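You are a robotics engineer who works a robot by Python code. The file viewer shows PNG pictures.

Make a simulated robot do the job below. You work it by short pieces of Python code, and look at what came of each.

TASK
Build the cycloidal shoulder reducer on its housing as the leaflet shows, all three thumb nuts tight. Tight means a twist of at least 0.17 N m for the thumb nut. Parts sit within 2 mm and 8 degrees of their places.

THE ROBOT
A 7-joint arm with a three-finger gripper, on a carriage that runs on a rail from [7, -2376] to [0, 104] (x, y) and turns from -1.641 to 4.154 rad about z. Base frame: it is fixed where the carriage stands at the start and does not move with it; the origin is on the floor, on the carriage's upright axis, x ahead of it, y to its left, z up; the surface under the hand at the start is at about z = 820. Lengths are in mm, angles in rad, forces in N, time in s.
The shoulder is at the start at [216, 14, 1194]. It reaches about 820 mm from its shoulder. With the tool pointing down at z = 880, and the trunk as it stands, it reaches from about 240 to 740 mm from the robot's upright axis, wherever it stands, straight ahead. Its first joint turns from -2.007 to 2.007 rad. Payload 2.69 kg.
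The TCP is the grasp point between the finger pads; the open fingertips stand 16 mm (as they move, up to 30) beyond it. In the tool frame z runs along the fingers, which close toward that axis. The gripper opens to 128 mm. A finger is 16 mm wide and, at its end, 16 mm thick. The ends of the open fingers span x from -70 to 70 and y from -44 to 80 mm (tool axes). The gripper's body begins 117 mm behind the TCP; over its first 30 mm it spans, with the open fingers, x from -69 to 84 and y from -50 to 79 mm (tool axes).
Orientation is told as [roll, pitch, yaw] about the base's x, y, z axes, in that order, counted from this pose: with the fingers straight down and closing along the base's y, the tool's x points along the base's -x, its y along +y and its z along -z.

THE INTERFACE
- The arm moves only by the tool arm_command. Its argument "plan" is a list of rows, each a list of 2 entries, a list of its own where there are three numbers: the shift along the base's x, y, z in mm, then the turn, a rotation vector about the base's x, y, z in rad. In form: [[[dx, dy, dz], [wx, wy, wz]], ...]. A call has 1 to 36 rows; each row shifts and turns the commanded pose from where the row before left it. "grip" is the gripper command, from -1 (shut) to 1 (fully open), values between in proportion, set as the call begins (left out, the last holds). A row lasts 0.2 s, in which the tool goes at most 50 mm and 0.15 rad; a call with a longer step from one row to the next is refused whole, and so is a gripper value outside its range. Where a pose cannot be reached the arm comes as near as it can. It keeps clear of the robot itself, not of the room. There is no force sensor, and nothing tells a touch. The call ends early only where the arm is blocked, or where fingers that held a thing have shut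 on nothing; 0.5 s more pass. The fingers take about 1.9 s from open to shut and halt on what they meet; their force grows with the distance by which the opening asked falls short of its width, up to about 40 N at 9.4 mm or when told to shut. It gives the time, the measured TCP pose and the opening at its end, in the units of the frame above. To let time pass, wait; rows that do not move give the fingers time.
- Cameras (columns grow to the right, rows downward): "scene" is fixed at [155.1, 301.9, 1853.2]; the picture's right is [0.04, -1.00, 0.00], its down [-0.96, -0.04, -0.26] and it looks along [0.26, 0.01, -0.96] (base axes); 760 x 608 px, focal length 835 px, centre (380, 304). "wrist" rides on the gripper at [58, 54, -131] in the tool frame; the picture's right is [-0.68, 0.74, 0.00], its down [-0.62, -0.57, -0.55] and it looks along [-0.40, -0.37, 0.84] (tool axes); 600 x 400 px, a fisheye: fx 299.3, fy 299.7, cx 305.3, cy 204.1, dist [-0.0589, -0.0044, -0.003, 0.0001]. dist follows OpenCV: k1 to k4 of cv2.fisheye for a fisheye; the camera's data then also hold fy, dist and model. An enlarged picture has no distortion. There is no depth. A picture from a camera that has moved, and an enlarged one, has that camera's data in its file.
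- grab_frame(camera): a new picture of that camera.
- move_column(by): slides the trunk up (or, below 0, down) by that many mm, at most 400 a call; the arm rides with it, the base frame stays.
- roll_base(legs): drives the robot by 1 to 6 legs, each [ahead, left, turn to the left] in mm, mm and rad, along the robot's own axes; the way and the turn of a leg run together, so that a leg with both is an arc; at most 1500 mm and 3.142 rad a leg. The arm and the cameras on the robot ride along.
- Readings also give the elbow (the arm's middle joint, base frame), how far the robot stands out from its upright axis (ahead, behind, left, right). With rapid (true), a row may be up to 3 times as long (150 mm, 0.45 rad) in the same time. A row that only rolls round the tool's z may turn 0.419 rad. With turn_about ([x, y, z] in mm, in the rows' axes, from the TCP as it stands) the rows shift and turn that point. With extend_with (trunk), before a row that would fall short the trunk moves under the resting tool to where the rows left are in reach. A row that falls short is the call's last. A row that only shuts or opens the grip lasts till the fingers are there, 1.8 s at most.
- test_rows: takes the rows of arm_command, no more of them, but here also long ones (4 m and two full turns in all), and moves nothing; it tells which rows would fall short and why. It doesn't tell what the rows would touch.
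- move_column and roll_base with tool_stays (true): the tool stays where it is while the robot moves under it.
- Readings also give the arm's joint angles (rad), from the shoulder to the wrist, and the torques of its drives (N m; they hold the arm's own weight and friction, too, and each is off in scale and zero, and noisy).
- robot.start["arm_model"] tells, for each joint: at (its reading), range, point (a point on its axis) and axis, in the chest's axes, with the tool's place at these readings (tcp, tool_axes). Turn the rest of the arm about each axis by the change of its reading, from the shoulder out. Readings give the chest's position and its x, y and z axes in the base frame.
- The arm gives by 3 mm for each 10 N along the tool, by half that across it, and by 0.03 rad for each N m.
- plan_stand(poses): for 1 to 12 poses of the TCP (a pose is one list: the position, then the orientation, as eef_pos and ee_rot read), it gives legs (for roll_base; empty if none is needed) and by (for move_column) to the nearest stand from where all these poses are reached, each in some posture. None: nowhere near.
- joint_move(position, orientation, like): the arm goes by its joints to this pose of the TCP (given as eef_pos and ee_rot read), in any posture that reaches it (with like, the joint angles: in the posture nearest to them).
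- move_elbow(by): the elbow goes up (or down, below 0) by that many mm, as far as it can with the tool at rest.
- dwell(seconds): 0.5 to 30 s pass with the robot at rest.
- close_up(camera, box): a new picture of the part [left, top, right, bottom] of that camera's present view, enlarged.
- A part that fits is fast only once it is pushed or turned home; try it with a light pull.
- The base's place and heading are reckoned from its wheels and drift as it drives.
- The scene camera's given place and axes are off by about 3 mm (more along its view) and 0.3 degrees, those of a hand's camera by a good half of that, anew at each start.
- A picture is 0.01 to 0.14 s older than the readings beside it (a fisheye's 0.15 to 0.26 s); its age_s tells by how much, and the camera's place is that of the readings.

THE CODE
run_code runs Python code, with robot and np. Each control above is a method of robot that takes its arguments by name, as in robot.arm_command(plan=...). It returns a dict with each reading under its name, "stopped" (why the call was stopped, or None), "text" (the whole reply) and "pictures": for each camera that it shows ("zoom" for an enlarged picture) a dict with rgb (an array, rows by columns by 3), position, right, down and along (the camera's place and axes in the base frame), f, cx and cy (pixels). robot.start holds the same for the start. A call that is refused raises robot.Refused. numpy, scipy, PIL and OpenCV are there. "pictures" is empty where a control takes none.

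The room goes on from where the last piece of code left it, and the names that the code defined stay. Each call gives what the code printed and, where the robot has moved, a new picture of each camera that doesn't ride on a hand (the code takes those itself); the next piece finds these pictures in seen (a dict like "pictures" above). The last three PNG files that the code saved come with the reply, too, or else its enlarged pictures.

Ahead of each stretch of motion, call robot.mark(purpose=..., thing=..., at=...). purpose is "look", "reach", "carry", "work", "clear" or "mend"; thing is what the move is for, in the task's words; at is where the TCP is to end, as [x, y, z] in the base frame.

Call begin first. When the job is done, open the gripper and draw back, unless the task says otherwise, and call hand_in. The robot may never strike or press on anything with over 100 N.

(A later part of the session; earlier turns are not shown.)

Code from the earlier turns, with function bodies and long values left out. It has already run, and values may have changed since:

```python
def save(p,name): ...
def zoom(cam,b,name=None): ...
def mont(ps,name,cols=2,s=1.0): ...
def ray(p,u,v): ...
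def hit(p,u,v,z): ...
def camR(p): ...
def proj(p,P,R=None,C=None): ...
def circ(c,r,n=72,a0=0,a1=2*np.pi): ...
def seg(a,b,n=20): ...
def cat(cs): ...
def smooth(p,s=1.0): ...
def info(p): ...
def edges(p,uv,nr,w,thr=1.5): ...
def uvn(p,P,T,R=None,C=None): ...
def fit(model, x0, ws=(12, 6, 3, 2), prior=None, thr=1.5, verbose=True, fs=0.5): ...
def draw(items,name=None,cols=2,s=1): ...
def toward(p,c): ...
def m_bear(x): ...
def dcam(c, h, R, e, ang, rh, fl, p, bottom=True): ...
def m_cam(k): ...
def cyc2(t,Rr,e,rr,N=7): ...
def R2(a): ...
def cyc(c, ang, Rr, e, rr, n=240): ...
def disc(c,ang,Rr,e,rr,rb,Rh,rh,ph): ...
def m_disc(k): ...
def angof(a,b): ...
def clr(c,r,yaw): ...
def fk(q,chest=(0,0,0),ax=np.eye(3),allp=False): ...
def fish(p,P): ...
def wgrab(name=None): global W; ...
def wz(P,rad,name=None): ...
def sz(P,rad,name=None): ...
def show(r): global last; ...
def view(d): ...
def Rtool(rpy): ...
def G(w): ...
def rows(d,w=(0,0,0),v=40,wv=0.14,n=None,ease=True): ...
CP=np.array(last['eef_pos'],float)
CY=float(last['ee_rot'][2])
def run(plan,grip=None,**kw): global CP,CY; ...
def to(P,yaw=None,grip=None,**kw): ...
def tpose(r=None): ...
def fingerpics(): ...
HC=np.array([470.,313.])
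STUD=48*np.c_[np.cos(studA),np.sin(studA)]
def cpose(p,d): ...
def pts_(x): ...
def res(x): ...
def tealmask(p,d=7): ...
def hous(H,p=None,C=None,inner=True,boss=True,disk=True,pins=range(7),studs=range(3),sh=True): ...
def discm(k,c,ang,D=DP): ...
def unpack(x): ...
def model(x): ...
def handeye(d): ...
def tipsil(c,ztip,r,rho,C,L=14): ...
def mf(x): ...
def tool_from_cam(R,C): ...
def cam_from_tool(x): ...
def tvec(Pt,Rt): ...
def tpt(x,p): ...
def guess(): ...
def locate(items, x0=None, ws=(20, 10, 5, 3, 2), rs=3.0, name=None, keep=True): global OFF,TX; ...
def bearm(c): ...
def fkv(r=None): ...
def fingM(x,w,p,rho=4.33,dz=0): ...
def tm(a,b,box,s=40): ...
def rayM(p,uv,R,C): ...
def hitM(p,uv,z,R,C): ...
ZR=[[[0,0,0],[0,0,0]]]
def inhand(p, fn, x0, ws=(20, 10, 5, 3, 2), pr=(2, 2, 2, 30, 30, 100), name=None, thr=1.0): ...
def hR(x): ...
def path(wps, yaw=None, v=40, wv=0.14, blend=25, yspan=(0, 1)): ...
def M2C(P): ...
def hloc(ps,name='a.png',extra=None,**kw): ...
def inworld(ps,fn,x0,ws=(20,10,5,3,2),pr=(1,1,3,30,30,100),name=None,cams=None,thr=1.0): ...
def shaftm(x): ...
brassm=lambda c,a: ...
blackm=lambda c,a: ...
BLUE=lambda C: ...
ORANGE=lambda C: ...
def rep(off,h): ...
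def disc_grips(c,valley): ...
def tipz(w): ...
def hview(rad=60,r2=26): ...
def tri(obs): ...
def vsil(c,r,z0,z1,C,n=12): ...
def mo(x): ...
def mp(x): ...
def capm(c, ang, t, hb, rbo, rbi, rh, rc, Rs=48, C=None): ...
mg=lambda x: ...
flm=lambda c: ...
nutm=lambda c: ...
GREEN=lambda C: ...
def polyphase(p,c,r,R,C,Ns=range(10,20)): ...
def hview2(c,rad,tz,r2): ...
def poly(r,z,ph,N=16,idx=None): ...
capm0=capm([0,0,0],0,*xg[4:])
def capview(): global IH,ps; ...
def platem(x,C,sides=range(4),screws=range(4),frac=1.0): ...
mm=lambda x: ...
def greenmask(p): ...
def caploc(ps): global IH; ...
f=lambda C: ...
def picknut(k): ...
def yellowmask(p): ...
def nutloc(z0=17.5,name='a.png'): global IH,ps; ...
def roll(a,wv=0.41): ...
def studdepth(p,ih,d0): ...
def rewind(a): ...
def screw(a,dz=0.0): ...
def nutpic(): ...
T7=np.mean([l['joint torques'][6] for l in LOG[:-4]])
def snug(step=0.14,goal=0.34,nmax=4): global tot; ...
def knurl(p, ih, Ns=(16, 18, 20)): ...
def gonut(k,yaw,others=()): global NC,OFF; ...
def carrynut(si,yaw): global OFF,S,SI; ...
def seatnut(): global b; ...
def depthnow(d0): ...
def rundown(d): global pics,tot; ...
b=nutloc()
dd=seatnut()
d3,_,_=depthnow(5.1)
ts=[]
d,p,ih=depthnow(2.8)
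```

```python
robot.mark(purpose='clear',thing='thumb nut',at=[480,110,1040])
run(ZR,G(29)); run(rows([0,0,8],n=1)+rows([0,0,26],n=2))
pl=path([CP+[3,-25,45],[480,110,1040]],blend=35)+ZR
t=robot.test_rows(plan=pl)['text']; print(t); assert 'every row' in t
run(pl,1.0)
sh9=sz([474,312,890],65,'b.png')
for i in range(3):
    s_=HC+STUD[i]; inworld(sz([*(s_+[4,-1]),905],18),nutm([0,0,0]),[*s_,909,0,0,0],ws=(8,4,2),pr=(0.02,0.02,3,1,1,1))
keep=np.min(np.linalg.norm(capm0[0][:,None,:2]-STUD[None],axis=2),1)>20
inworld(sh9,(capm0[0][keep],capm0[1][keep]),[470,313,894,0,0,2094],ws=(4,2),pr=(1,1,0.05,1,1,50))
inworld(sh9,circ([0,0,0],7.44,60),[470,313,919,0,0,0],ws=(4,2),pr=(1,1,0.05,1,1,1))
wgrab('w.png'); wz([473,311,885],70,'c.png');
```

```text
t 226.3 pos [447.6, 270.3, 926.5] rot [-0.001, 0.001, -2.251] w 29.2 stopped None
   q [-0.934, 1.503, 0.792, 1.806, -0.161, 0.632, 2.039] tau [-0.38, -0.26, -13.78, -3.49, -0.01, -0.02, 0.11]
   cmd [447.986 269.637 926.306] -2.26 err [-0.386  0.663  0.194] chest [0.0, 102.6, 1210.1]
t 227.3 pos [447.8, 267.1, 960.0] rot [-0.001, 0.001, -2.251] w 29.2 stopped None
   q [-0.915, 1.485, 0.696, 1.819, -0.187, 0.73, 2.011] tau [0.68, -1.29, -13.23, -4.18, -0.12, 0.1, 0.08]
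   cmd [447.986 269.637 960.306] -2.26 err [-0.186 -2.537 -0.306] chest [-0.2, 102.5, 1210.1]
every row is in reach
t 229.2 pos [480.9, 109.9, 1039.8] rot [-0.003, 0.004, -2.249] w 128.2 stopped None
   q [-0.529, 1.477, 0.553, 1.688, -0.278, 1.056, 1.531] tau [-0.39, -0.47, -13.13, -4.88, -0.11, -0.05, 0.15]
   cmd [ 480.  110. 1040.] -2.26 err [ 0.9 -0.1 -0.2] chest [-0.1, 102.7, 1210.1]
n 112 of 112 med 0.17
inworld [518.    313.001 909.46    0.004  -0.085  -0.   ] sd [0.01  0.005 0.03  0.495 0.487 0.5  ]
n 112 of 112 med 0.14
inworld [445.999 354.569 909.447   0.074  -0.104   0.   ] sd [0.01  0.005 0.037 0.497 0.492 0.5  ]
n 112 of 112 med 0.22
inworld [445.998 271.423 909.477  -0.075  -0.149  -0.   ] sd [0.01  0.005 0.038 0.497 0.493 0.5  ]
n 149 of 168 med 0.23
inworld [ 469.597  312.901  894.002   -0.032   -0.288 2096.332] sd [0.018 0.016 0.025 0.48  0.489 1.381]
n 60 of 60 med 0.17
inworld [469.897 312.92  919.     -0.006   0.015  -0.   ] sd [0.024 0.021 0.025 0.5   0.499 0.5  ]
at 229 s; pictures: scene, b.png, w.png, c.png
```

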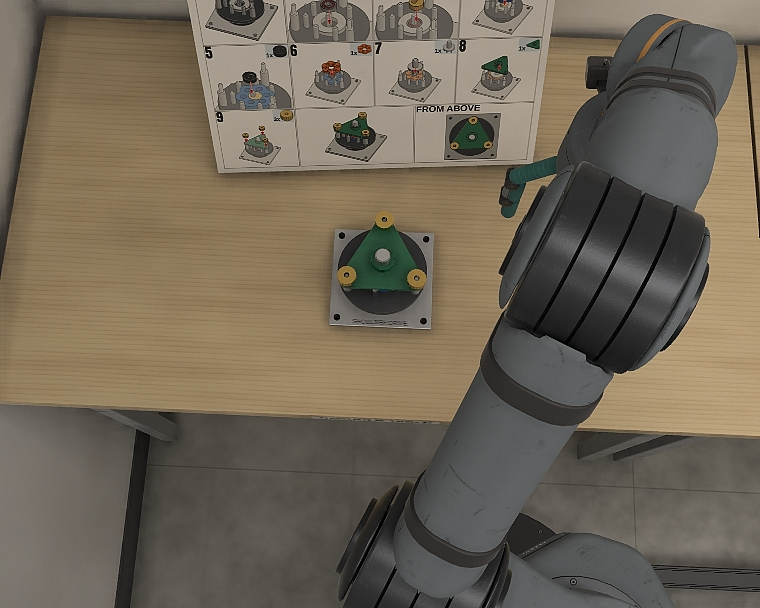

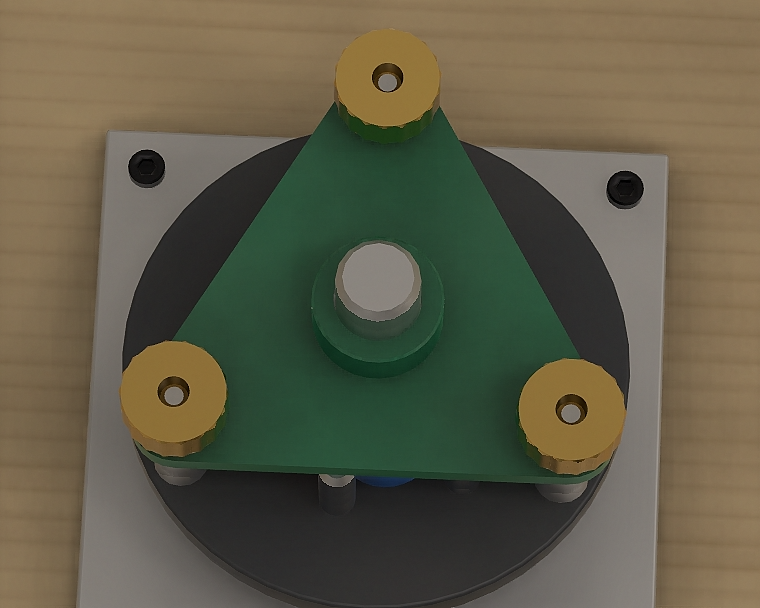

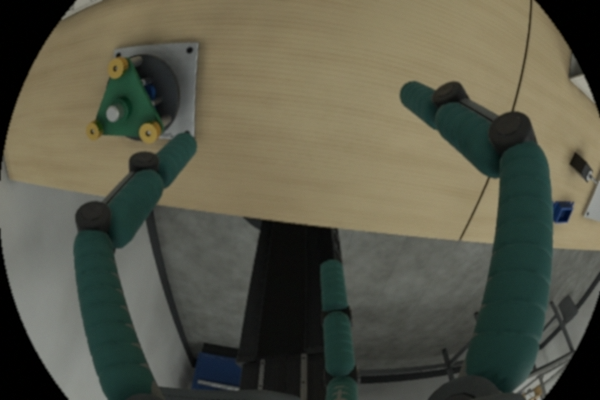

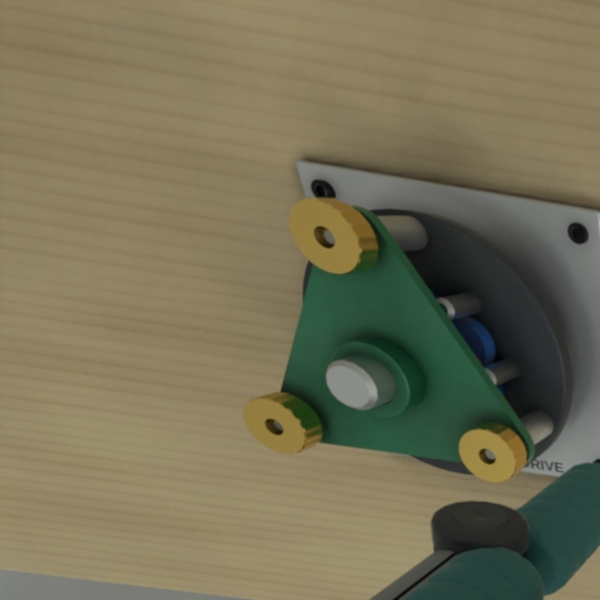

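Request:
hand_in()

```text
Handed in.
```

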